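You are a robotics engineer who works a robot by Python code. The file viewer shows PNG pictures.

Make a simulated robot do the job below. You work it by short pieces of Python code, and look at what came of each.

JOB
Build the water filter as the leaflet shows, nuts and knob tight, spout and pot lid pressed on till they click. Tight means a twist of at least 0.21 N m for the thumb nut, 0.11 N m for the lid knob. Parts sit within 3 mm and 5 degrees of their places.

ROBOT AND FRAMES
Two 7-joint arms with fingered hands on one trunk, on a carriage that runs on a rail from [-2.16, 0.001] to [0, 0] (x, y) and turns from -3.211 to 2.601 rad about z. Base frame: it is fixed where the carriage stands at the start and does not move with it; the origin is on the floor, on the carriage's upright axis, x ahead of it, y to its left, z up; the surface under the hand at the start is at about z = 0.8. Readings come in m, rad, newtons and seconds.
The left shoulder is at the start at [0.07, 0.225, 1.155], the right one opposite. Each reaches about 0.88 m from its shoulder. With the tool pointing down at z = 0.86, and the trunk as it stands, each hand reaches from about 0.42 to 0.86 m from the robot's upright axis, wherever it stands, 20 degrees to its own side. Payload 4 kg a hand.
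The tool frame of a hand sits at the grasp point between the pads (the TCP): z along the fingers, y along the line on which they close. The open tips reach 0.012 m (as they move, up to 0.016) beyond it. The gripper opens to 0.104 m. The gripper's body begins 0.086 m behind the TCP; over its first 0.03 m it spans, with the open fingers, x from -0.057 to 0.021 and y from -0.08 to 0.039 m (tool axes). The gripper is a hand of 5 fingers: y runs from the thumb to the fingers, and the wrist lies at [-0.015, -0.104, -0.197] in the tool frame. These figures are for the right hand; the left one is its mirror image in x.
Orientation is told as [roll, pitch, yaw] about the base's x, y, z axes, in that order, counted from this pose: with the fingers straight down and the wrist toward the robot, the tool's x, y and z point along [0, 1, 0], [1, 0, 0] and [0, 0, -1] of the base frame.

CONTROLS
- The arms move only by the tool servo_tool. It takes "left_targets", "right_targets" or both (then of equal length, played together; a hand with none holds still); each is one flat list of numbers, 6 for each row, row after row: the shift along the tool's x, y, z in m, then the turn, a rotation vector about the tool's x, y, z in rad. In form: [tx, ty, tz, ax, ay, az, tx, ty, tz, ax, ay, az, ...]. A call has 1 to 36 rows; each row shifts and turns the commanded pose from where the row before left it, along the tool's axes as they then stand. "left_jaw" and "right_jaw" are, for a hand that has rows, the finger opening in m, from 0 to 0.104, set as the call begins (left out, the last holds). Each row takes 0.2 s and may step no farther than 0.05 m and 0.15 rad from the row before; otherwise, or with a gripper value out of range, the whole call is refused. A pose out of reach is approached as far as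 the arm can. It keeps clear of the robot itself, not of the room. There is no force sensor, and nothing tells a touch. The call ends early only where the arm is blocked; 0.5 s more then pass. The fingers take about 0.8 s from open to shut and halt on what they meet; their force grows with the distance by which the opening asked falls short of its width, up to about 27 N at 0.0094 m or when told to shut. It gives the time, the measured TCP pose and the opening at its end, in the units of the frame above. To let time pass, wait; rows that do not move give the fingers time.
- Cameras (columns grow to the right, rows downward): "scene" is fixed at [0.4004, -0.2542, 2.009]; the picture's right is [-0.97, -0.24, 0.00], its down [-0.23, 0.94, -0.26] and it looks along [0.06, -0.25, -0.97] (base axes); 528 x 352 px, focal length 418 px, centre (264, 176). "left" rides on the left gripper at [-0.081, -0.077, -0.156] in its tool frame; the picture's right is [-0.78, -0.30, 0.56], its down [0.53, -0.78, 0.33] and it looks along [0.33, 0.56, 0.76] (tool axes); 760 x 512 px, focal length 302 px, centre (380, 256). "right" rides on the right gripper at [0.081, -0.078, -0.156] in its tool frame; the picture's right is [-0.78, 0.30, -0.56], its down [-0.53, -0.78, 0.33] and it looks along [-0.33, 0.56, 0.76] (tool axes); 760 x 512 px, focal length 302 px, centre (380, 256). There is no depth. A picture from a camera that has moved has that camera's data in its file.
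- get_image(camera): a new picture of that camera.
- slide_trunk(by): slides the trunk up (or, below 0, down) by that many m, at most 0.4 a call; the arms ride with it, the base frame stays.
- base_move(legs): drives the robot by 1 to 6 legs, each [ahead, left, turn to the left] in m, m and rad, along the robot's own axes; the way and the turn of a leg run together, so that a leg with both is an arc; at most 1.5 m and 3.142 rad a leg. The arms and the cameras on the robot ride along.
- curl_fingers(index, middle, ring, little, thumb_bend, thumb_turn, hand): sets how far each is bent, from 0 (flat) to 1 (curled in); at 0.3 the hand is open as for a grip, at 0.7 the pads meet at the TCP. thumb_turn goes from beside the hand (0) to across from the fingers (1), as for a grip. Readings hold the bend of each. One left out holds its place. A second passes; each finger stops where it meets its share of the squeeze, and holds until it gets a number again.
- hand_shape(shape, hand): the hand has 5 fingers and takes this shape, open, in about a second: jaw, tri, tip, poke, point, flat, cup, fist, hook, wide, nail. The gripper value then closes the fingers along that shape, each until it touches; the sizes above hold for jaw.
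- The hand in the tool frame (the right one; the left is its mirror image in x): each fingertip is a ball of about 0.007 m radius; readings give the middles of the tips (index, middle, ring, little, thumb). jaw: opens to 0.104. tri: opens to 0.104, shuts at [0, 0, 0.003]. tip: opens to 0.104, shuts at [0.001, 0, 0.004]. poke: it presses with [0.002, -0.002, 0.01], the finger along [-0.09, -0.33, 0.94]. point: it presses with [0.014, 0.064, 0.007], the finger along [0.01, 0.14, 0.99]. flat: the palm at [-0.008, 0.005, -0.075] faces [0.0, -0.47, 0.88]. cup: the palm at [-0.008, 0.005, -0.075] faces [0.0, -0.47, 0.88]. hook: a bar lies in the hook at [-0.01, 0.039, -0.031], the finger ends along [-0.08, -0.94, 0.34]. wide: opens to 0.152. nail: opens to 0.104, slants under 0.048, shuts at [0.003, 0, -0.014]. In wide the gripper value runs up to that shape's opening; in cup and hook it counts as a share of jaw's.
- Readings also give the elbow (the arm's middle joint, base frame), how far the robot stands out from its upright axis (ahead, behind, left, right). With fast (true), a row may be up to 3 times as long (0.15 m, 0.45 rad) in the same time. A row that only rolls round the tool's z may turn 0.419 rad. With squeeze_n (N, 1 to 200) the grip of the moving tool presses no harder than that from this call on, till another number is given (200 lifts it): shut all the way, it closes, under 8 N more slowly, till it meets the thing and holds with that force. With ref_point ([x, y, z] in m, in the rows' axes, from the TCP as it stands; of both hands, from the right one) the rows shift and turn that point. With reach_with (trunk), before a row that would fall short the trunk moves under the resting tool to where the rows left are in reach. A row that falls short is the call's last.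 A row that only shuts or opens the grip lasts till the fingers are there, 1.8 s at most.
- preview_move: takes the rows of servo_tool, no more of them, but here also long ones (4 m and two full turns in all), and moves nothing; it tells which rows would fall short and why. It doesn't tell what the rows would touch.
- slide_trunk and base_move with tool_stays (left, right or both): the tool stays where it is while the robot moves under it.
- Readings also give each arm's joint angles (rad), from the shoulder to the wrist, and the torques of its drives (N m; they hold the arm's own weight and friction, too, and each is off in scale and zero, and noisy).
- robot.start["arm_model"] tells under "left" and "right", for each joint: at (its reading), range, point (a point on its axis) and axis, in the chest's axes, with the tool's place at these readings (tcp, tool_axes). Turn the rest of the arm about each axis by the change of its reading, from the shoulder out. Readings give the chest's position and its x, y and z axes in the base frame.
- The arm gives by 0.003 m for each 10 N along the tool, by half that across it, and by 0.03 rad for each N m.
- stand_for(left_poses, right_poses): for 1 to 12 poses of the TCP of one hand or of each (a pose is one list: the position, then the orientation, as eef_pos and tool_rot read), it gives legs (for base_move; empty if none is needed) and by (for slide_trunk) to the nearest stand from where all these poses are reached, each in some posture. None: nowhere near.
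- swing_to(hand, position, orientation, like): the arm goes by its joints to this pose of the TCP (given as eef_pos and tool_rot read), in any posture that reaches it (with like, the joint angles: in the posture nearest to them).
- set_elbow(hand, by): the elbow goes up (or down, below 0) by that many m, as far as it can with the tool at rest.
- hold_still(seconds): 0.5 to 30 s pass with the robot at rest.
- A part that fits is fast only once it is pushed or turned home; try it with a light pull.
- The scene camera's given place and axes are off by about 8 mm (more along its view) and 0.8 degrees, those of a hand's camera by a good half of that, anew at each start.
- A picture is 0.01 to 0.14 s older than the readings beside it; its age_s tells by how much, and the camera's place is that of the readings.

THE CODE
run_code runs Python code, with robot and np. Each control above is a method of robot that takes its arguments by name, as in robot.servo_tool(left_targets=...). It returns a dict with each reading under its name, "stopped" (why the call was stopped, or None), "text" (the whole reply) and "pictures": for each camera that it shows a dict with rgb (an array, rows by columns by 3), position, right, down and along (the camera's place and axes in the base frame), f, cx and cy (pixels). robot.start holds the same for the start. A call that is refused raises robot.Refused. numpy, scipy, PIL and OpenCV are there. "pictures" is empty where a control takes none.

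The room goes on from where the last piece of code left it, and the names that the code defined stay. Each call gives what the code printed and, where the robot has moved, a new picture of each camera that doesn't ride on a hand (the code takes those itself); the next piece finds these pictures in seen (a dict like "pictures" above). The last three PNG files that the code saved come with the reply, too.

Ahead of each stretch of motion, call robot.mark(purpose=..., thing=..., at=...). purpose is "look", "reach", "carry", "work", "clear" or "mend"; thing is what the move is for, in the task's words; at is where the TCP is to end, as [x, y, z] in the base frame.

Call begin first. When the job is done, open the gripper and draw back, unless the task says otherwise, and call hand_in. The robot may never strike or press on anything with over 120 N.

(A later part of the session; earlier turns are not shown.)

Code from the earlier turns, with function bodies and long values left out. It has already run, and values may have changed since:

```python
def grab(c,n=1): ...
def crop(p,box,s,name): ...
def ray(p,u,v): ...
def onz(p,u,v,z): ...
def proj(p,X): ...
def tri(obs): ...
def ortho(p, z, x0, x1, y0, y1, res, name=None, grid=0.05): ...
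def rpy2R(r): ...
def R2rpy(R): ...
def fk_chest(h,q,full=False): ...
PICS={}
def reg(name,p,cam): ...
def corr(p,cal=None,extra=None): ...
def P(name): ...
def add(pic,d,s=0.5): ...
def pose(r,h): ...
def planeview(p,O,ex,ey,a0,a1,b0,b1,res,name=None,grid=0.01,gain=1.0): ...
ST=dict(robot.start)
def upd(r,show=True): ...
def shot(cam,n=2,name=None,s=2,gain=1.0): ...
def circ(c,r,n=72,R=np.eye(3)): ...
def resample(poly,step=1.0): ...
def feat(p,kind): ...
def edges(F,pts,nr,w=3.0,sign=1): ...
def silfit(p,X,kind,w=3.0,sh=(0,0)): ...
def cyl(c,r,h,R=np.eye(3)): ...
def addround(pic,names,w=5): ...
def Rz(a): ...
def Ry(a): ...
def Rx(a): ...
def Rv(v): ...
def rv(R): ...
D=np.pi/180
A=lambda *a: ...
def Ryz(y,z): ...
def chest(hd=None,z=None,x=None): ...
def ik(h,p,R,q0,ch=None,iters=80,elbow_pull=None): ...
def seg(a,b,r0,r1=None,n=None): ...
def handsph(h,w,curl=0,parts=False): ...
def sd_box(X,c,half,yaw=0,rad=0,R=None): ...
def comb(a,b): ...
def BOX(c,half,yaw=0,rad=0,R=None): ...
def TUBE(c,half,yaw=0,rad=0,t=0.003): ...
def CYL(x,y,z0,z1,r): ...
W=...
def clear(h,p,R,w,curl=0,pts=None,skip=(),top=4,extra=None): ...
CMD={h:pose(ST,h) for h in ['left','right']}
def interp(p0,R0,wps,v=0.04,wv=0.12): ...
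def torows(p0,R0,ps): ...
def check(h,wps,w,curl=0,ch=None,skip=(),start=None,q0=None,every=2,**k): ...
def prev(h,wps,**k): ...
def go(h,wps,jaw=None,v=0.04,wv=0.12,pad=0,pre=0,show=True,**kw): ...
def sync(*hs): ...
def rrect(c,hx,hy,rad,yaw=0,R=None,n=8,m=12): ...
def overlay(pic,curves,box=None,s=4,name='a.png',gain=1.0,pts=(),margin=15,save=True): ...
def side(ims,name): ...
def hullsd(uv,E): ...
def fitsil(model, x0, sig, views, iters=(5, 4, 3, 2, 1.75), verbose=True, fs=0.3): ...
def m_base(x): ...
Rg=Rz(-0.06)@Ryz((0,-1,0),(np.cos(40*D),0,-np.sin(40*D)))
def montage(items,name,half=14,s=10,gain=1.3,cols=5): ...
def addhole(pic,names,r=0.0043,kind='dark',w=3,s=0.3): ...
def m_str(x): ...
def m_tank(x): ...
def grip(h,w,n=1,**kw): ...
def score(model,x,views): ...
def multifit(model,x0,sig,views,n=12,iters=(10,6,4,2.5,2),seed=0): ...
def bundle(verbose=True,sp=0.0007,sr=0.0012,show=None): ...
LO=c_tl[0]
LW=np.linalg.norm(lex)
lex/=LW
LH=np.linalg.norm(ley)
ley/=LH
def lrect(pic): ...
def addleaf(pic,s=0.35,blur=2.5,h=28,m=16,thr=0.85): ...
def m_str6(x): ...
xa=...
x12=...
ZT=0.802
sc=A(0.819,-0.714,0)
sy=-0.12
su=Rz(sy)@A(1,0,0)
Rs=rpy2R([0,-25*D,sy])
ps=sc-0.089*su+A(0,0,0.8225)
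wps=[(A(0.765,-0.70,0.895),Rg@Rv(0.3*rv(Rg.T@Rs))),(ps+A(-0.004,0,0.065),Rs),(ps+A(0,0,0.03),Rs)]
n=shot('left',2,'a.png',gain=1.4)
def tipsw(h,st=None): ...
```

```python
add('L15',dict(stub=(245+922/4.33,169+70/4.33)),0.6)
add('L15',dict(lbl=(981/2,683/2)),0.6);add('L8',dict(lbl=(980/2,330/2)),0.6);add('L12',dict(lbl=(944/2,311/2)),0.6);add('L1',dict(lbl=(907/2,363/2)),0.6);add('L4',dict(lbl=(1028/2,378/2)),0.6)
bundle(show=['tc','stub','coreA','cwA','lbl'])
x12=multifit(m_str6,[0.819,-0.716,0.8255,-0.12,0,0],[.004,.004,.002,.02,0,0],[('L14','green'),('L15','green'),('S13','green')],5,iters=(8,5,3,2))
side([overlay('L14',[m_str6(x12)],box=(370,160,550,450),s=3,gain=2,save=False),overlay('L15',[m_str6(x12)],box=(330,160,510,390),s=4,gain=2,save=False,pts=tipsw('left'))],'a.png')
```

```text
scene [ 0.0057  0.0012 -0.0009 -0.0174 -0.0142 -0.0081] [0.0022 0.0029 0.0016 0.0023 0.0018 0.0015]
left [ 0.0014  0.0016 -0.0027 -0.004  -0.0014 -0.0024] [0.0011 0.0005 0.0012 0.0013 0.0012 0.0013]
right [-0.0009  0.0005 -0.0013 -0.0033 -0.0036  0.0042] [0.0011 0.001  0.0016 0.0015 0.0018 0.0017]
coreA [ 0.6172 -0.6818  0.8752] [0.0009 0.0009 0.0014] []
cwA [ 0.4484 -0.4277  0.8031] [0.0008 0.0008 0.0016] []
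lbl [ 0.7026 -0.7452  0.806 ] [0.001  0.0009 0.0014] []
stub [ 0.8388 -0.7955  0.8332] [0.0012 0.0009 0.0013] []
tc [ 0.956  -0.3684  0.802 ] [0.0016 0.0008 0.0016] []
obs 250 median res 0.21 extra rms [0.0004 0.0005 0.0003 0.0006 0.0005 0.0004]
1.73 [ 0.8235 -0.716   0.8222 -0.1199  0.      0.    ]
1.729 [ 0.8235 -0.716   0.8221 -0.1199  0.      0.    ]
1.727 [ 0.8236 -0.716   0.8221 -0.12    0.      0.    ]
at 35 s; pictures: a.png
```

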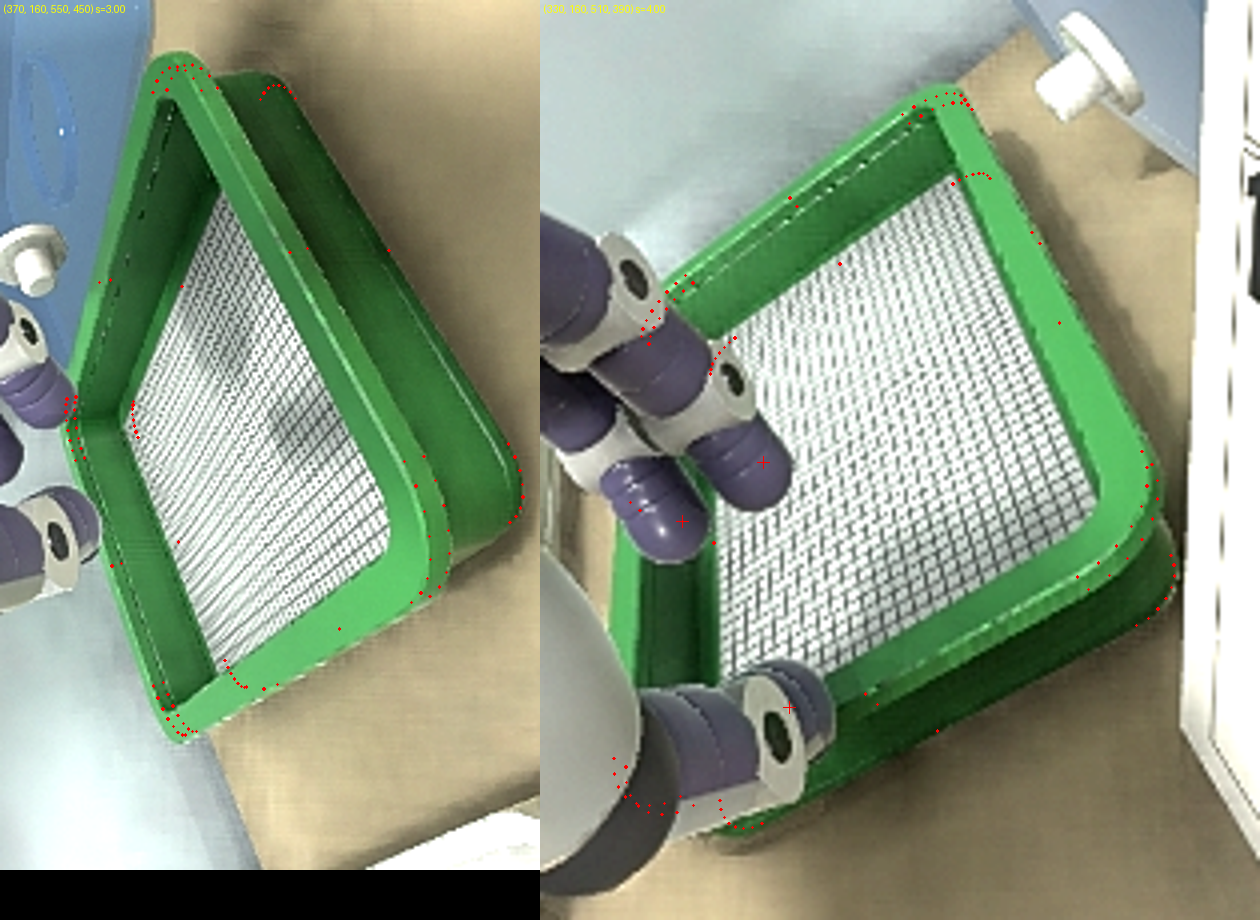

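```python
x12=multifit(m_str6,[0.8195,-0.717,0.826,-0.12,0,0],[.003,.003,0,.02,0,0],[('L14','green'),('L15','green'),('S13','green')],4,iters=(5,3,2))
side([overlay('L14',[m_str6(x12)],box=(370,160,550,450),s=3,gain=2,save=False),overlay('L15',[m_str6(x12)],box=(330,160,510,390),s=4,gain=2,save=False,pts=tipsw('left'))],'a.png')
sc=A(x12[0],x12[1],0);sy=x12[3];su=Rz(sy)@A(1,0,0)
print('tips along axis',(tipsw('left')-sc)@su,'across',(tipsw('left')-sc)@(Rz(sy)@A(0,1,0)))
```

```text
1.828 [ 0.8195 -0.7146  0.826  -0.117   0.      0.    ]
1.828 [ 0.8195 -0.7149  0.826  -0.1118  0.      0.    ]
1.823 [ 0.8195 -0.715   0.826  -0.1099  0.      0.    ]
tips along axis [-0.0694 -0.0691 -0.1175 -0.1219 -0.1056] across [-0.0084  0.0104  0.0261  0.0376  0.0017]
at 35 s; pictures: a.png
```

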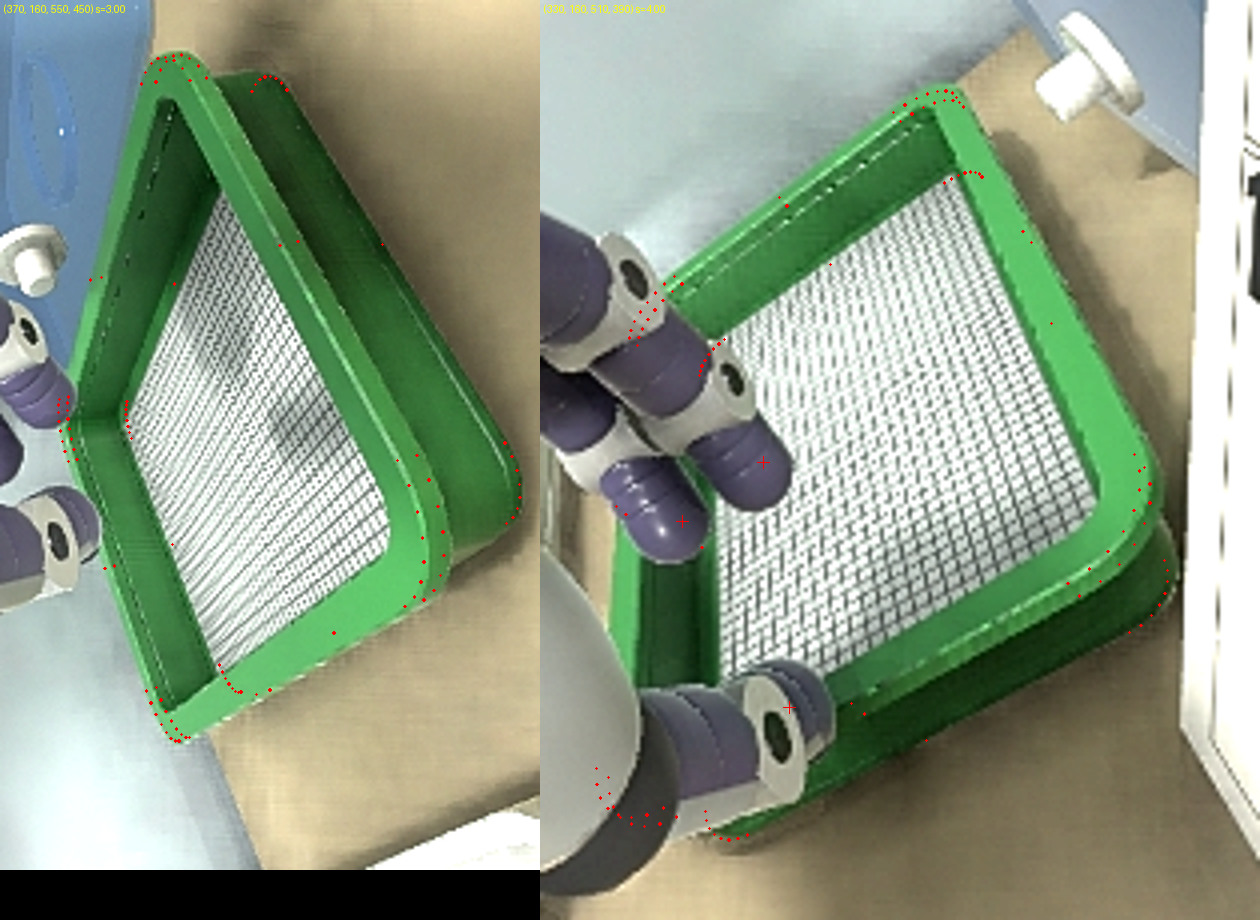

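```python
p0=CMD['left'][0].copy();p1=A(p0[0],p0[1],0.8225)-0.002*su
go('left',[(p1+A(0,0,0.015),Rs,0.015),(p1,Rs,0.008)])
p2=p1+0.002*su+A(0,0,-0.002)
go('left',[(p2,Rs,0.001)],jaw=0.0,pad=3,squeeze_n=200);print(ST['left_fingertips'],tipsw('left'))
n1=shot('left',1)
go('left',[(p2+A(-0.001,0.001,0.016),Rs,0.006)],pad=1);print(ST['left_fingertips'])
n2=shot('left',1)
side([overlay(n,[],box=(300,130,560,420),s=3,gain=1.6,save=False) for n in (n1,n2)],'a.png')
```

```text
left t 36.2 pos [ 0.7293 -0.7029  0.8216] err mm [ 0.6  0.2 -0.9] rot err [-0.    -0.001  0.002] w 0.0237 
  q [1.672, 1.508, -1.852, 0.705, 0.627, -1.143, 1.468] el [0.4394, -0.3704, 0.9863] chest z 0.9906 
  tq [6.01, -3.56, 3.3, -1.03, -0.96, 0.1, 0.03]
left t 38.4 pos [ 0.731  -0.7036  0.8193] err mm [ 0.4 -0.3 -1.2] rot err [-0.001 -0.003  0.003] w 0.0035 
  q [1.662, 1.501, -1.857, 0.688, 0.637, -1.131, 1.471] el [0.4388, -0.3716, 0.9878] chest z 0.9906 
  tq [6.22, -3.44, 3.7, -1.4, -0.93, 0.2, -0.05]
[[-0.0136, 0.0051, 0.0029], [0.0127, 0.007, 0.0027], [0.0247, -0.0075, -0.0638], [0.0373, -0.0074, -0.069], [-0.0013, -0.0054, 0.0013]] [[ 0.7352 -0.7178  0.8189]
 [ 0.7399 -0.6919  0.8198]
 [ 0.7002 -0.675   0.8738]
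 [ 0.6996 -0.6623  0.8786]
 [ 0.7265 -0.7044  0.8158]]
pic L16
left t 39.3 pos [ 0.7308 -0.7018  0.8354] err mm [ 1.2  0.5 -1.1] rot err [-0.003  0.002 -0.001] w 0.0041 
  q [1.703, 1.513, -1.819, 0.705, 0.597, -1.164, 1.426] el [0.4392, -0.3712, 0.9895] chest z 0.9906 
  tq [5.48, -3.52, 3.72, -1.09, -1.16, 0.3, 0.03]
[[-0.0035, 0.007, 0.0028], [0.0079, 0.0061, 0.0037], [0.0244, -0.0039, -0.0654], [0.0364, -0.0051, -0.0703], [-0.0011, -0.0043, 0.0012]]
pic L17
at 39 s; pictures: scene, a.png
```

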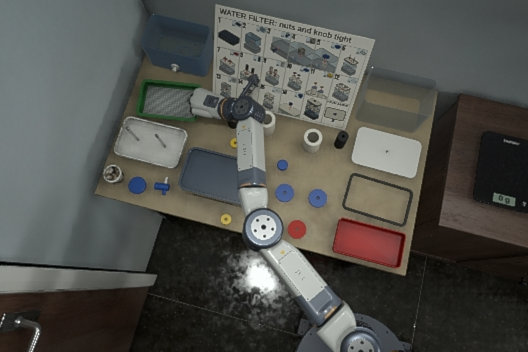

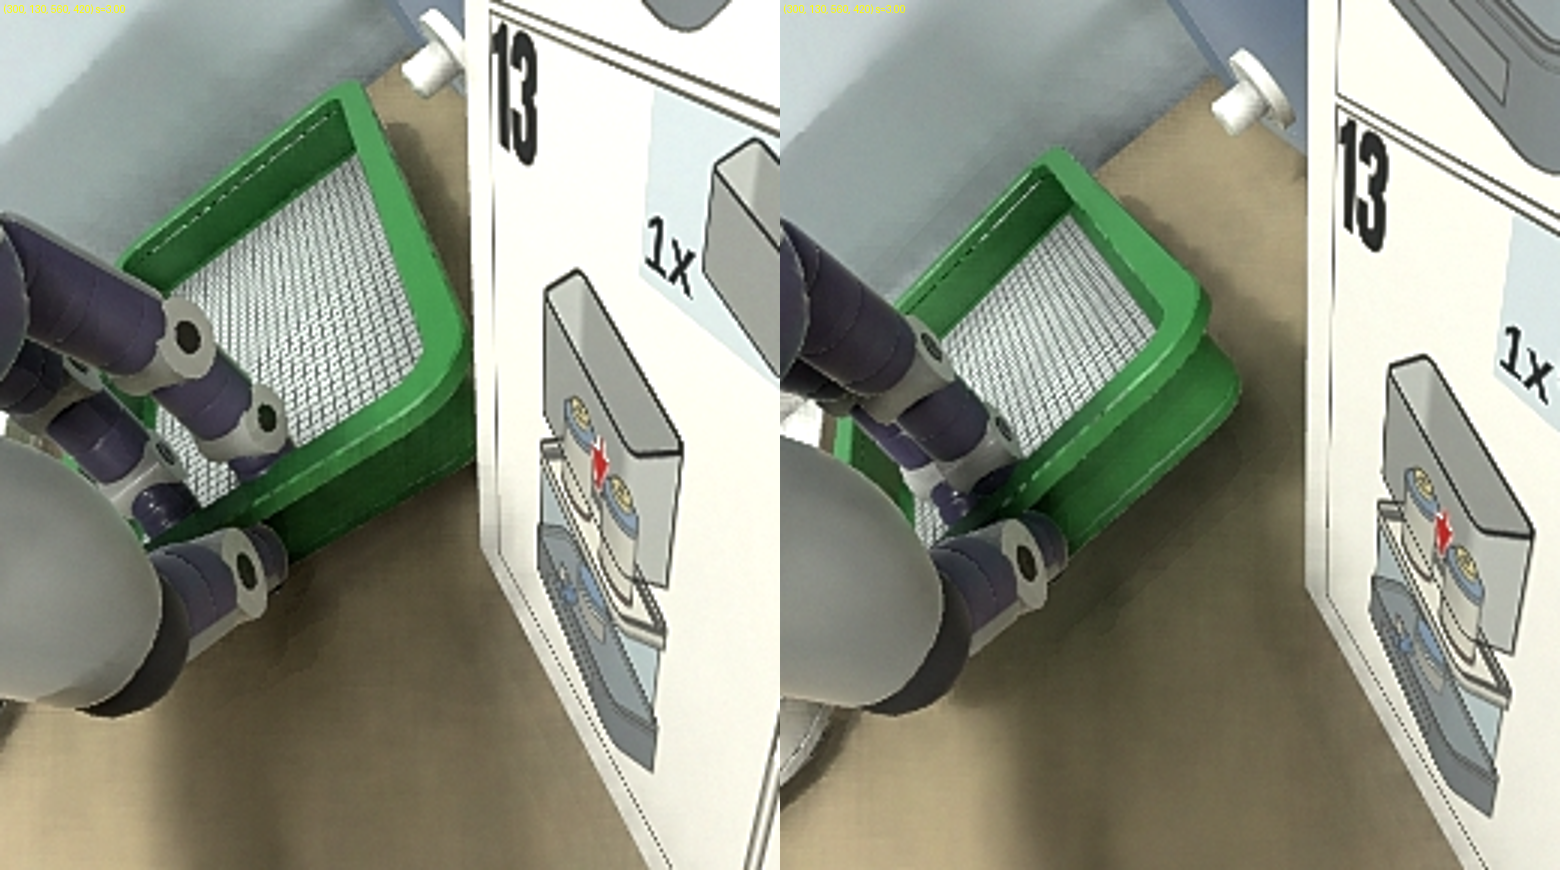

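```python
n=shot('left',1,'b.png',1.5,gain=1.4);sh=shot('scene',2);print(ST['left_fingertips'])
x=multifit(m_str6,[0.82,-0.695,0.84,0.1,0,-0.1],[.005,.01,.008,.08,.08,.15],[(n,'green'),(sh,'green')],16,iters=(12,8,5,3,2))
side([overlay(n,[m_str6(x)],box=(300,130,560,420),s=3,gain=1.6,save=False),overlay(sh,[m_str6(x)],box=(120,55,220,145),s=8,gain=1.6,save=False)],'a.png')
print('lowest',m_str6(x)[:,2].min())
```

```text
pic L18
pic S19
[[-0.0035, 0.007, 0.0028], [0.0079, 0.0061, 0.0037], [0.0244, -0.0039, -0.0654], [0.0364, -0.0051, -0.0703], [-0.0011, -0.0043, 0.0012]]
1.082 [ 0.8238 -0.6956  0.8357  0.1178  0.0901 -0.0595]
1.08 [ 0.8239 -0.6957  0.8357  0.1159  0.0899 -0.0617]
1.08 [ 0.8239 -0.6957  0.8357  0.1158  0.0899 -0.0617]
lowest 0.8013300471620404
at 39 s; pictures: b.png, a.png
```

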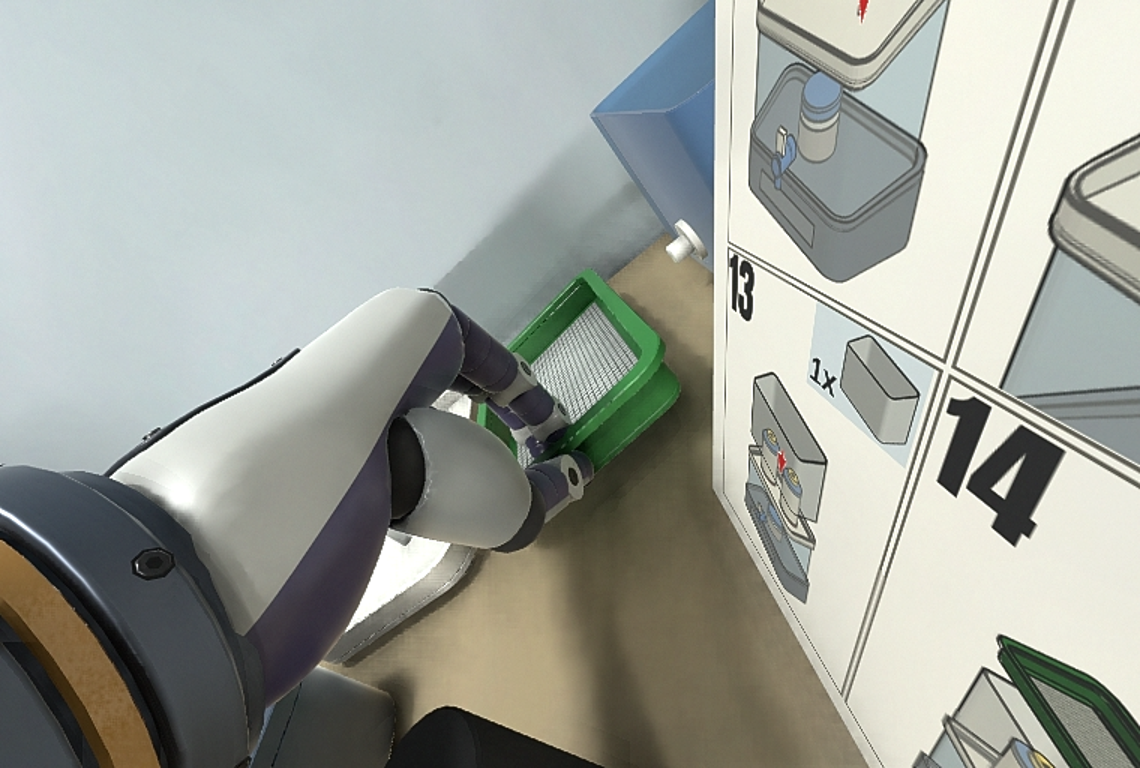

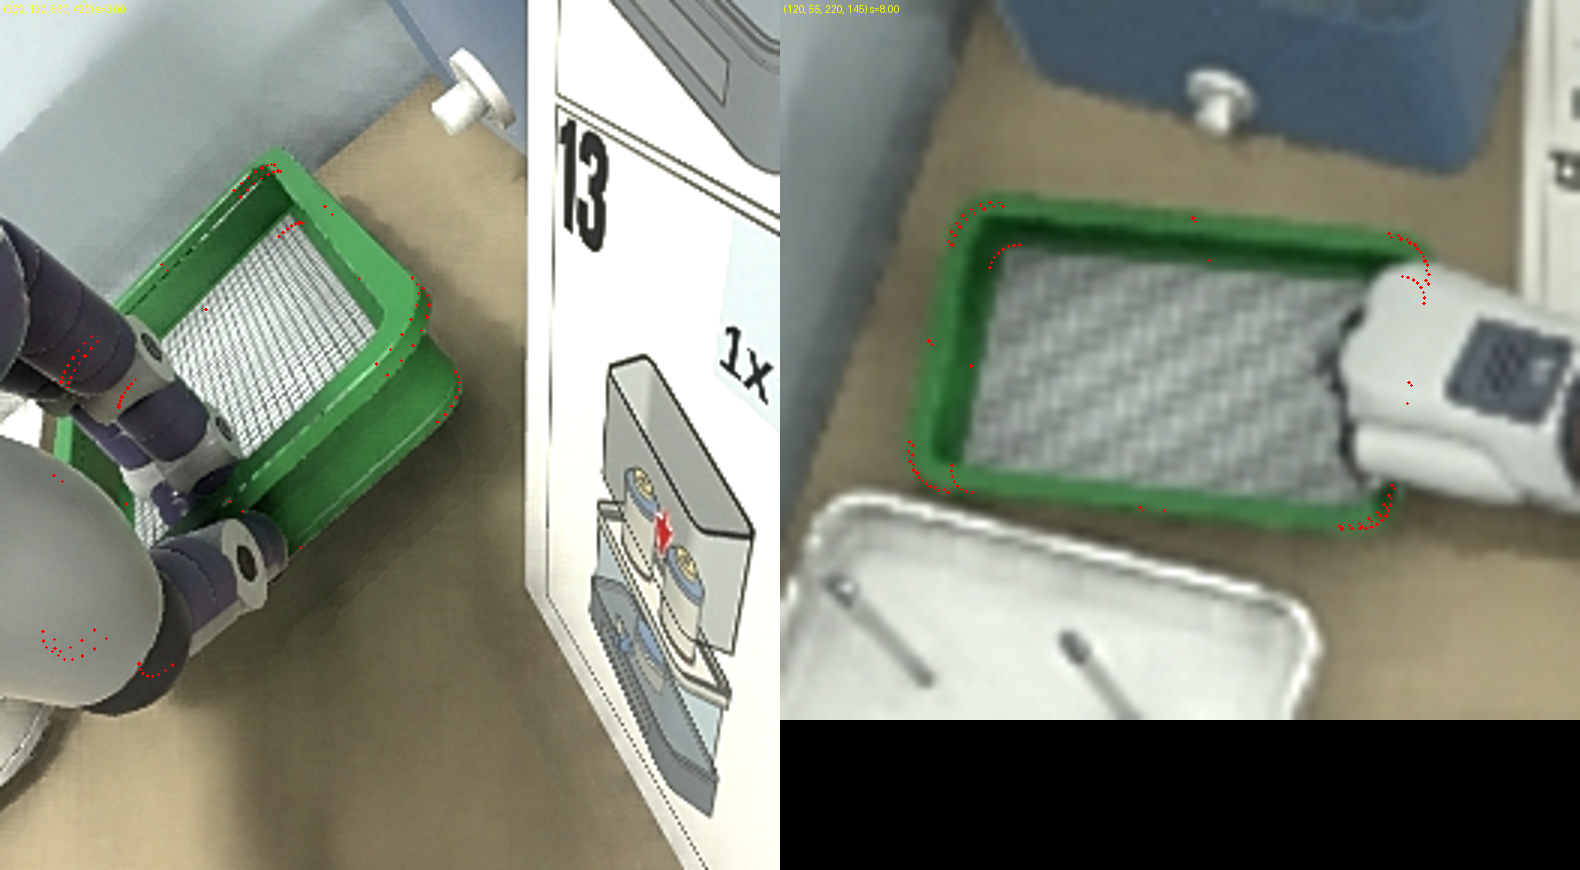

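```python
robot.mark(purpose='carry',thing='green strainer, to wait on the lid',at=[0.03,-0.70,0.84])
Rs2=rpy2R([0,-35*D,sy-0.08]);p3=p2+A(-0.006,0.002,0.032)
go('left',[(p3,Rs2,0.005,0.05)],pad=1);print(ST['left_fingertips'])
n=shot('left',1);sh=shot('scene',2)
x=multifit(m_str6,[0.818,-0.70,0.845,0.04,0.1,-0.06],[.005,.01,.008,.08,.1,.12],[(n,'green'),(sh,'green')],14,iters=(12,8,5,3,2))
side([overlay(n,[m_str6(x)],box=(300,130,560,420),s=3,gain=1.6,save=False),overlay(sh,[m_str6(x)],box=(120,55,220,145),s=8,gain=1.6,save=False)],'a.png')
print('lowest',m_str6(x)[:,2].min())
```

```text
left t 40.4 pos [ 0.7256 -0.7008  0.8524] err mm [ 1.   0.5 -0.1] rot err [0.001 0.001 0.001] w 0.0034 
  q [1.691, 1.623, -1.815, 0.949, 0.365, -1.189, 1.559] el [0.4595, -0.3372, 0.9863] chest z 0.9903 
  tq [5.31, -3.03, 5.54, -0.75, -1.35, 0.04, -0.02]
[[-0.0045, 0.0069, 0.0038], [0.0088, 0.0065, 0.0025], [0.0244, -0.0039, -0.0654], [0.0364, -0.0051, -0.0703], [-0.0002, -0.0046, 0.0006]]
pic L20
pic S21
1.144 [ 0.8183 -0.7147  0.8647 -0.1146 -0.0723 -0.0509]
1.144 [ 0.8183 -0.7148  0.8647 -0.1145 -0.0723 -0.051 ]
1.144 [ 0.8183 -0.7148  0.8647 -0.1145 -0.0724 -0.0516]
lowest 0.8321812276147051
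at 40 s; pictures: scene, a.png
```

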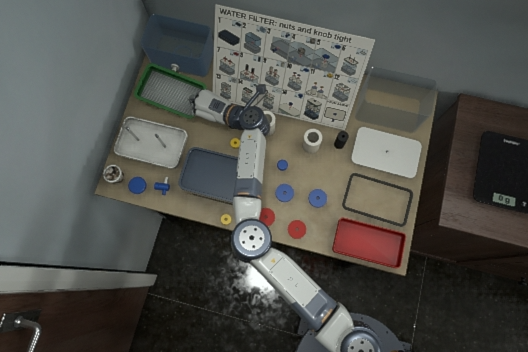

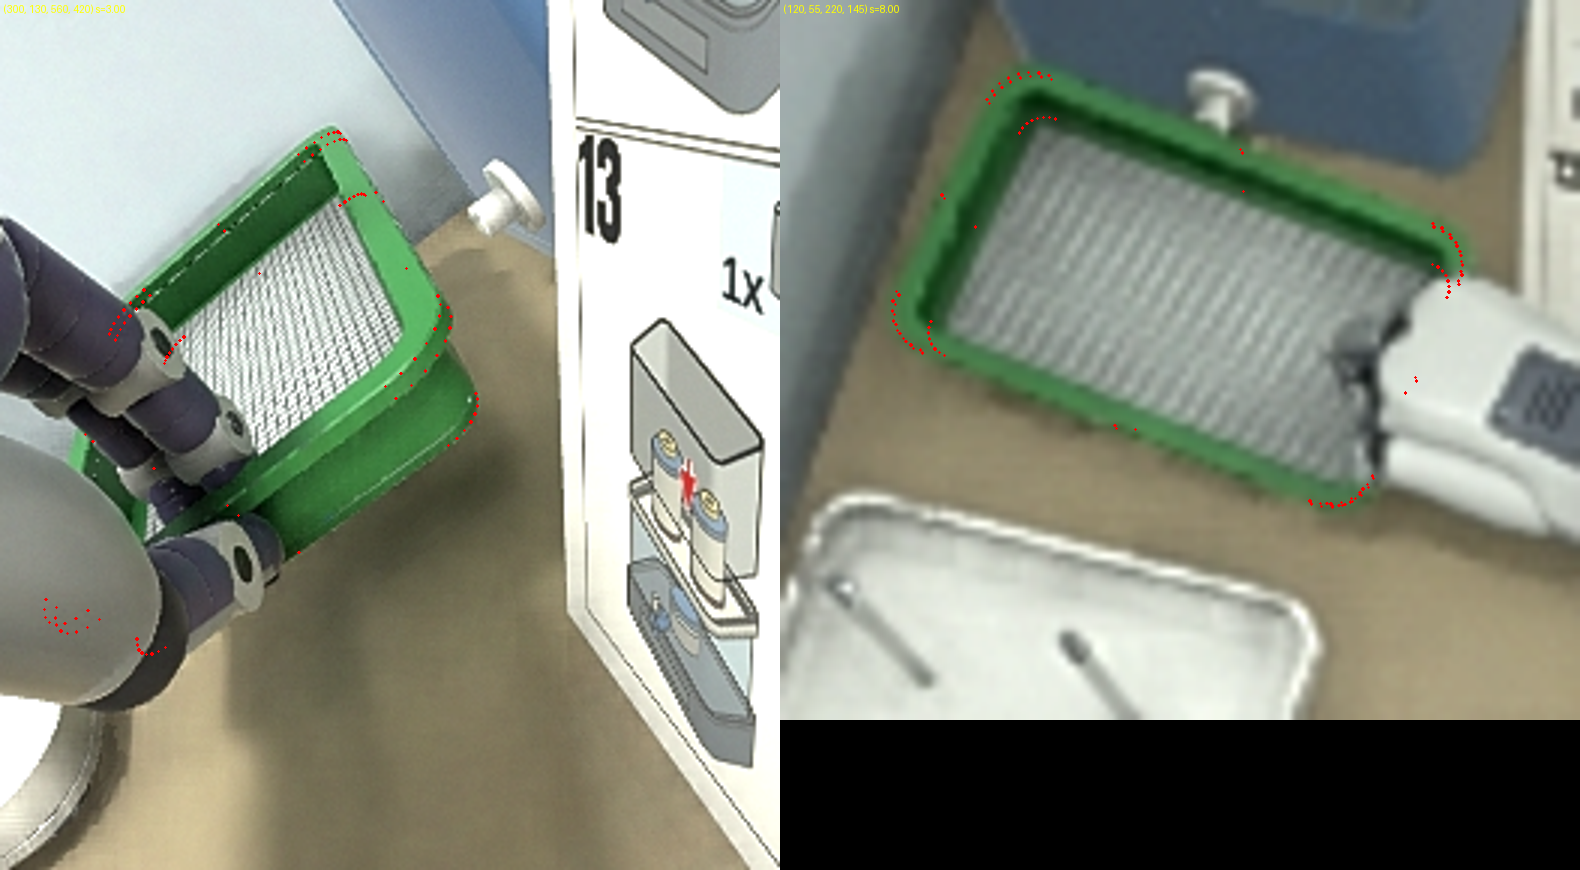

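```python
print('cab',tri([(P('R2'),466/2,797/2),(P('S3'),1316/3,676/3)]))
print('stud',tri([(P('R2'),280+418/8,190+500/8),(P('S3'),1161/3,454/3)]))
def m_lid(x):
    return rrect((x[0],x[1],x[3]),x[4],x[5],x[6],x[2],m=3)
xl=fitsil(m_lid,[0.146,-0.708,0,0.81,0.096,0.06,0.018],[.01,.01,.05,.01,.004,.004,.004],[('R2','white'),('S21','white'),('S13','white'),('L1','white')],iters=(4,3,2,1.5))
def m_gas(x):
    return rrect((x[0],x[1],x[3]),x[4],x[5],x[6],x[2],m=3)
xg=fitsil(m_gas,[0.148,-0.56,0.04,0.805,0.094,0.057,0.018],[.01,.01,.05,.003,.004,.004,.004],[('R2','dark'),('S21','dark'),('L1','dark'),('R0','dark')],iters=(6,4,3,2,1.5))
side([overlay('R2',[m_lid(xl),m_gas(xg),rrect((0.165,-0.845,ZT),0.095,0.057,0.015),rrect((0.165,-0.845,0.925),0.095,0.057,0.015)],save=False,gain=1.5).resize((900,700)),overlay('S21',[m_lid(xl),m_gas(xg),rrect((0.165,-0.845,ZT),0.095,0.057,0.015),rrect((0.165,-0.845,0.925),0.095,0.057,0.015)],save=False,gain=1.5).resize((600,800))],'a.png')
W['cab']=BOX((-0.39,-0.72,0.43),(0.37,0.22,0.43))
for zs in [1.12,1.2]:
  for yw in [-0.1,-0.2]:
    Rp=rpy2R([0,-30*D,yw]);pp=A(0.035,-0.695,0.835)
    print(zs,yw);check('left',[((0.62,-0.64,0.96),Rp),((0.05,-0.66,0.94),Rp),(pp,Rp)],0.004,2,ch=chest(z=zs),start=(CMD['left'][0]+A(0,0,zs-0.99),CMD['left'][1]),every=5)
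```

```text
cab (array([-0.0334, -0.5281,  0.816 ]), [array([-2.3,  1.3]), array([-0., -1.])])
stud (array([ 0.1483, -0.7058,  0.8173]), [array([0.1, 0. ]), array([-0.,  0.])])
fit [ 0.1477 -0.7054 -0.0243  0.8124  0.0973  0.0598  0.0187] 
 sd [0.0001 0.0002 0.0015 0.0003 0.0001 0.0001 0.0005] n/med [(200, 0.09), (197, 0.09), (197, 0.09), (30, 0.17)]
fit [ 0.1448 -0.5598 -0.0563  0.8041  0.0955  0.0578  0.0165] 
 sd [0.0001 0.0001 0.0013 0.0003 0.0001 0.0001 0.0004] n/med [(200, 0.13), (200, 0.15), (51, 0.1), (39, 0.22)]
1.12 -0.1
0 [ 0.698 -0.686  0.977] err 0.0 0.0 q [ 1.7   1.68 -1.8   1.12  0.35 -1.33  1.59] el [ 0.47 -0.32  1.11] [(105, 'thumb', 'coreA'), (110, 'cam', 'leaflet'), (121, 'index', 'leaflet')]
5 [ 0.544 -0.643  0.957] err 0.0 0.0 q [ 1.7   1.7  -1.81  1.63  0.43 -1.83  1.81] el [ 0.47 -0.31  1.11] [(74, 'thumb', 'slvA'), (82, 'index', 'slvA'), (88, 'middle', 'slvA')]
10 [ 0.354 -0.649  0.951] err 0.033 0.148 q [ 2.09  1.29 -2.34  1.78  0.82 -1.99  2.27] el [ 0.4  -0.41  1.16] [(61, 'thumb', 'slvB'), (69, 'index', 'slvB'), (70, 'middle', 'slvB')]
15 [ 0.164 -0.656  0.944] err 0.008 0.036 q [ 2.04  0.65 -2.5   1.58  1.45 -1.99  2.64] el [ 0.21 -0.49  1.23] [(119, 'index', 'coreB'), (120, 'thumb', 'lid'), (120, 'index', 'utank')]
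20 [ 0.04  -0.683  0.87 ] err 0.0 0.0 q [ 1.73  0.29 -2.41  1.08  1.53 -1.99  2.58] el [ 0.08 -0.5   1.16] [(24, 'thumb', 'cab'), (34, 'little', 'cab'), (44, 'ring', 'cab')]
21 [ 0.035 -0.695  0.835] err 0.0 0.0 q [ 1.61  0.25 -2.38  0.93  1.47 -1.96  2.53] el [ 0.07 -0.5   1.12] [(-7, 'thumb', 'cab'), (9, 'little', 'cab'), (18, 'thumb', 'table')]
1.12 -0.2
0 [ 0.698 -0.686  0.977] err 0.0 0.0 q [ 1.7   1.69 -1.8   1.14  0.35 -1.31  1.58] el [ 0.47 -0.32  1.11] [(105, 'thumb', 'coreA'), (114, 'cam', 'leaflet'), (121, 'index', 'leaflet')]
5 [ 0.544 -0.643  0.957] err 0.0 0.0 q [ 1.7   1.76 -1.81  1.7   0.39 -1.76  1.77] el [ 0.48 -0.3   1.11] [(74, 'thumb', 'slvA'), (81, 'index', 'slvA'), (88, 'middle', 'slvA')]
10 [ 0.354 -0.649  0.951] err 0.03 0.135 q [ 2.01  1.36 -2.23  1.85  0.7  -1.99  2.17] el [ 0.41 -0.4   1.15] [(62, 'thumb', 'slvB'), (69, 'index', 'slvB'), (69, 'middle', 'slvB')]
15 [ 0.164 -0.656  0.944] err 0.0071 0.032 q [ 2.05  0.69 -2.48  1.66  1.35 -1.99  2.61] el [ 0.23 -0.49  1.23] [(119, 'index', 'utank'), (119, 'index', 'coreB'), (120, 'thumb', 'lid')]
20 [ 0.04  -0.683  0.87 ] err 0.0 0.0 q [ 1.75  0.32 -2.41  1.19  1.47 -1.95  2.58] el [ 0.09 -0.5   1.17] [(24, 'thumb', 'cab'), (37, 'little', 'cab'), (46, 'ring', 'cab')]
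21 [ 0.035 -0.695  0.835] err 0.0 0.0 q [ 1.64  0.29 -2.37  1.05  1.41 -1.93  2.54] el [ 0.08 -0.5   1.13] [(-7, 'thumb', 'cab'), (14, 'little', 'cab'), (18, 'thumb', 'table')]
1.2 -0.1
0 [ 0.698 -0.686  1.037] err 0.0 0.0 q [ 1.67  1.67 -1.85  1.11  0.38 -1.3   1.65] el [ 0.47 -0.32  1.19] [(140, 'cam', 'leaflet'), (151, 'index', 'leaflet'), (153, 'thumb', 'leaflet')]
5 [ 0.544 -0.643  0.957] err 0.0 0.0 q [ 1.61  1.64 -1.98  1.57  0.5  -1.71  2.05] el [ 0.47 -0.33  1.19] [(74, 'thumb', 'slvA'), (82, 'index', 'slvA'), (88, 'middle', 'slvA')]
10 [ 0.354 -0.649  0.951] err 0.0086 0.038 q [ 1.76  1.26 -2.2   1.71  0.81 -1.99  2.41] el [ 0.39 -0.43  1.21] [(61, 'thumb', 'slvB'), (69, 'index', 'slvB'), (70, 'middle', 'slvB')]
15 [ 0.164 -0.656  0.944] err 0.0045 0.02 q [ 1.8   0.67 -2.37  1.51  1.34 -1.99  2.71] el [ 0.21 -0.5   1.25] [(119, 'index', 'coreB'), (120, 'thumb', 'lid'), (120, 'index', 'utank')]
20 [ 0.04  -0.683  0.87 ] err 0.0 0.0 q [ 1.52  0.26 -2.34  0.91  1.43 -1.94  2.58] el [ 0.07 -0.5   1.17] [(24, 'thumb', 'cab'), (34, 'little', 'cab'), (44, 'ring', 'cab')]
21 [ 0.035 -0.695  0.835] err 0.0 0.0 q [ 1.39  0.19 -2.3   0.69  1.36 -1.9   2.5 ] el [ 0.05 -0.48  1.13] [(-7, 'thumb', 'cab'), (9, 'little', 'cab'), (18, 'thumb', 'table')]
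1.2 -0.2
0 [ 0.698 -0.686  1.037] err 0.0 0.0 q [ 1.67  1.68 -1.84  1.13  0.37 -1.28  1.64] el [ 0.47 -0.32  1.19] [(144, 'cam', 'leaflet'), (151, 'index', 'leaflet'), (154, 'thumb', 'leaflet')]
5 [ 0.544 -0.643  0.957] err 0.0 0.0 q [ 1.61  1.7  -1.98  1.64  0.43 -1.65  2.01] el [ 0.47 -0.31  1.19] [(74, 'thumb', 'slvA'), (81, 'index', 'slvA'), (88, 'middle', 'slvA')]
10 [ 0.354 -0.649  0.951] err 0.0036 0.016 q [ 1.72  1.31 -2.15  1.78  0.7  -1.99  2.34] el [ 0.4  -0.42  1.2 ] [(62, 'thumb', 'slvB'), (69, 'index', 'slvB'), (69, 'middle', 'slvB')]
15 [ 0.164 -0.656  0.944] err 0.0041 0.018 q [ 1.8   0.72 -2.35  1.59  1.24 -1.99  2.68] el [ 0.22 -0.5   1.25] [(119, 'index', 'utank'), (119, 'index', 'coreB'), (120, 'thumb', 'lid')]
20 [ 0.04  -0.683  0.87 ] err 0.0 0.0 q [ 1.54  0.3  -2.32  1.04  1.35 -1.92  2.6 ] el [ 0.08 -0.5   1.18] [(24, 'thumb', 'cab'), (37, 'little', 'cab'), (46, 'ring', 'cab')]
21 [ 0.035 -0.695  0.835] err 0.0 0.0 q [ 1.43  0.24 -2.29  0.85  1.29 -1.88  2.53] el [ 0.06 -0.49  1.14] [(-7, 'thumb', 'cab'), (14, 'little', 'cab'), (18, 'thumb', 'table')]
at 40 s; pictures: a.png
```

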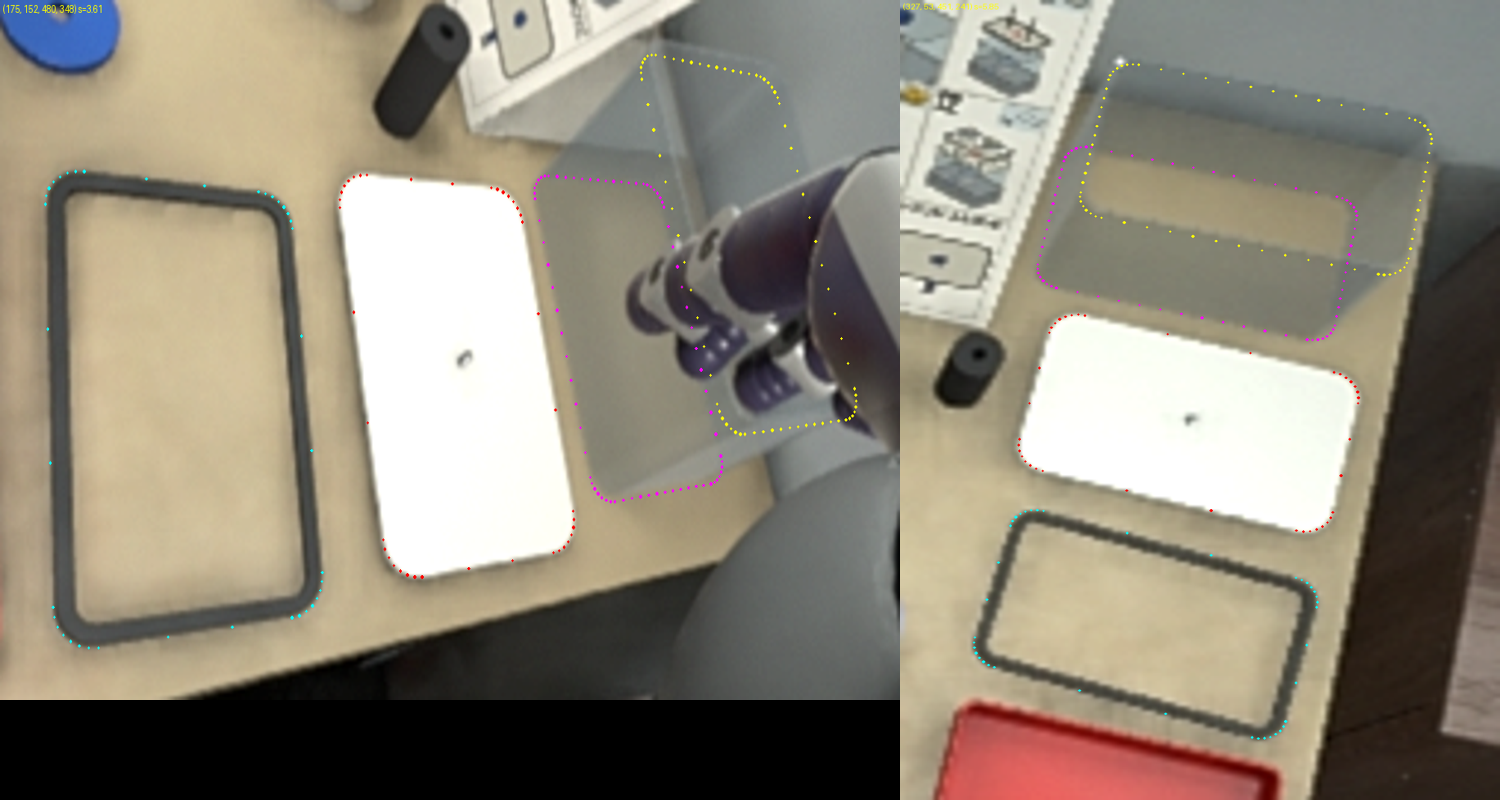

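```python
W['cab']=BOX((-0.4,-0.74,0.41),(0.37,0.22,0.412));W['scale']=BOX((-0.25,-0.725,0.83),(0.135,0.12,0.02))
W['lid']=BOX((0.1477,-0.7054,0.807),(0.0973,0.0598,0.0054),-0.024,0.018);W['utank']=TUBE((0.166,-0.845,0.866),(0.095,0.057,0.064),0,0.015)
r=upd(robot.slide_trunk(by=0.18),False);sync()
Rp=rpy2R([0,-31*D,-0.2])
wps=[((0.56,-0.635,1.0),rpy2R([0,-31*D,-0.45])),((0.28,-0.635,0.95),rpy2R([0,-31*D,-0.5])),((0.09,-0.66,0.91),rpy2R([0,-31*D,-0.28])),((0.04,-0.688,0.875),Rp)]
check('left',wps,0.004,2,every=3,v=0.03);prev('left',wps+[((0.036,-0.692,0.83),rpy2R([0,-33*D,-0.2]))],v=0.03)
n=shot('left',1,'a.png',1.5,gain=1.3);print(ST['left_fingertips'])
```

```text
0 [ 0.697 -0.689  1.026] err 0.0 0.0 q [ 1.6   1.7  -1.73  1.16  0.35 -1.27  1.59] el [ 0.48 -0.31  1.17] [(140, 'cam', 'leaflet'), (142, 'index', 'leaflet'), (145, 'thumb', 'leaflet')]
3 [ 0.615 -0.657  1.01 ] err 0.0 0.0 q [ 1.6   1.86 -1.73  1.59  0.34 -1.4   1.65] el [ 0.49 -0.26  1.16] [(121, 'thumb', 'coreA'), (130, 'index', 'coreA'), (131, 'middle', 'coreA')]
6 [ 0.532 -0.635  0.995] err 0.0 0.0 q [ 1.59  1.9  -1.76  1.87  0.33 -1.54  1.74] el [ 0.5  -0.25  1.16] [(111, 'thumb', 'slvA'), (117, 'index', 'slvA'), (122, 'middle', 'slvA')]
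9 [ 0.448 -0.635  0.98 ] err 0.0 0.0 q [ 1.57  1.76 -1.81  2.    0.34 -1.74  1.88] el [ 0.48 -0.29  1.16] [(105, 'thumb', 'slvB'), (111, 'index', 'slvA'), (113, 'thumb', 'slvA')]
12 [ 0.364 -0.635  0.965] err 0.0001 0.0 q [ 1.55  1.57 -1.84  2.06  0.4  -1.93  2.03] el [ 0.45 -0.35  1.16] [(77, 'thumb', 'slvB'), (83, 'index', 'slvB'), (85, 'middle', 'slvB')]
15 [ 0.28  -0.635  0.95 ] err 0.0136 0.061 q [ 1.81  1.3  -2.18  2.05  0.59 -1.99  2.28] el [ 0.4  -0.42  1.18] [(78, 'index', 'coreB'), (78, 'thumb', 'coreB'), (85, 'middle', 'coreB')]
18 [ 0.199 -0.646  0.933] err 0.0091 0.041 q [ 1.86  0.91 -2.35  1.86  0.97 -1.99  2.58] el [ 0.29 -0.48  1.22] [(91, 'index', 'coreB'), (93, 'middle', 'coreB'), (100, 'thumb', 'coreB')]
21 [ 0.117 -0.656  0.916] err 0.0024 0.011 q [ 1.79  0.61 -2.35  1.59  1.23 -1.99  2.67] el [ 0.19 -0.51  1.22] [(89, 'thumb', 'lid'), (98, 'index', 'lid'), (98, 'middle', 'lid')]
24 [ 0.057 -0.679  0.887] err 0.0 0.0 q [ 1.66  0.39 -2.31  1.23  1.33 -1.98  2.61] el [ 0.11 -0.51  1.18] [(60, 'thumb', 'lid'), (68, 'index', 'lid'), (68, 'middle', 'lid')]
25 [ 0.04  -0.688  0.875] err 0.0 0.0 q [ 1.6   0.32 -2.3   1.08  1.33 -1.98  2.57] el [ 0.09 -0.5   1.17] [(51, 'thumb', 'lid'), (57, 'middle', 'lid'), (57, 'index', 'lid')]
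every row is in reach
left fingertips at the last pose, as now bent (base frame): [[0.042, -0.701, 0.829], [0.05, -0.686, 0.831], [0.004, -0.66, 0.882], [0.003, -0.647, 0.885], [0.036, -0.688, 0.828]]
pic L22
[[-0.0082, 0.0049, 0.003], [0.0088, 0.0108, 0.0042], [0.0244, -0.0039, -0.0654], [0.0364, -0.0051, -0.0703], [0.0037, -0.0039, -0.0004]]
at 43 s; pictures: scene, a.png
```

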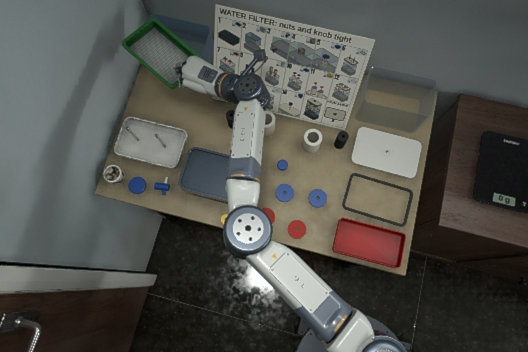

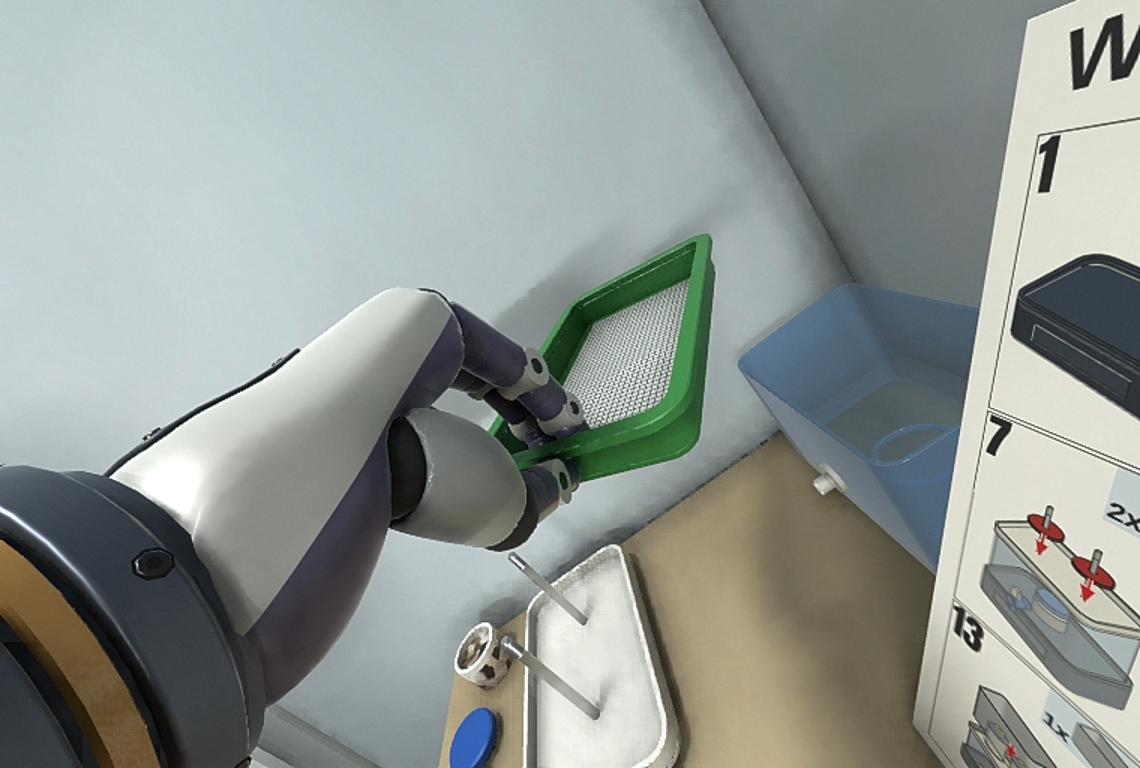

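```python
sh=shot('scene',2);addleaf('L22')
x=multifit(m_str6,[0.81,-0.745,1.04,-0.5,-0.05,0.1],[.005,.01,.008,.1,.1,.15],[('L22','green'),(sh,'green')],16,iters=(12,8,5,3,2))
side([overlay('L22',[m_str6(x)],box=(300,130,560,420),s=3,gain=1.6,save=False),overlay(sh,[m_str6(x)],box=(115,10,215,100),s=8,gain=1.6,save=False)],'a.png')
print('lowest',m_str6(x)[:,2].min(),ST['left_eef_pos'],ST['left_tool_rot'],ST['left_fingertips'])
```

```text
pic S23
L22 leaflet points 3
1.221 [ 0.8065 -0.7442  1.0396 -0.482  -0.0106  0.0643]
1.221 [ 0.8065 -0.7442  1.0396 -0.4821 -0.0106  0.0644]
1.221 [ 0.8065 -0.7442  1.0396 -0.4821 -0.0106  0.0644]
lowest 1.011551250362603 [0.7248, -0.7003, 1.0309] [0.001, -0.61, -0.197] [[-0.0082, 0.0049, 0.003], [0.0088, 0.0108, 0.0042], [0.0244, -0.0039, -0.0654], [0.0364, -0.0051, -0.0703], [0.0037, -0.0039, -0.0004]]
at 43 s; pictures: a.png
```

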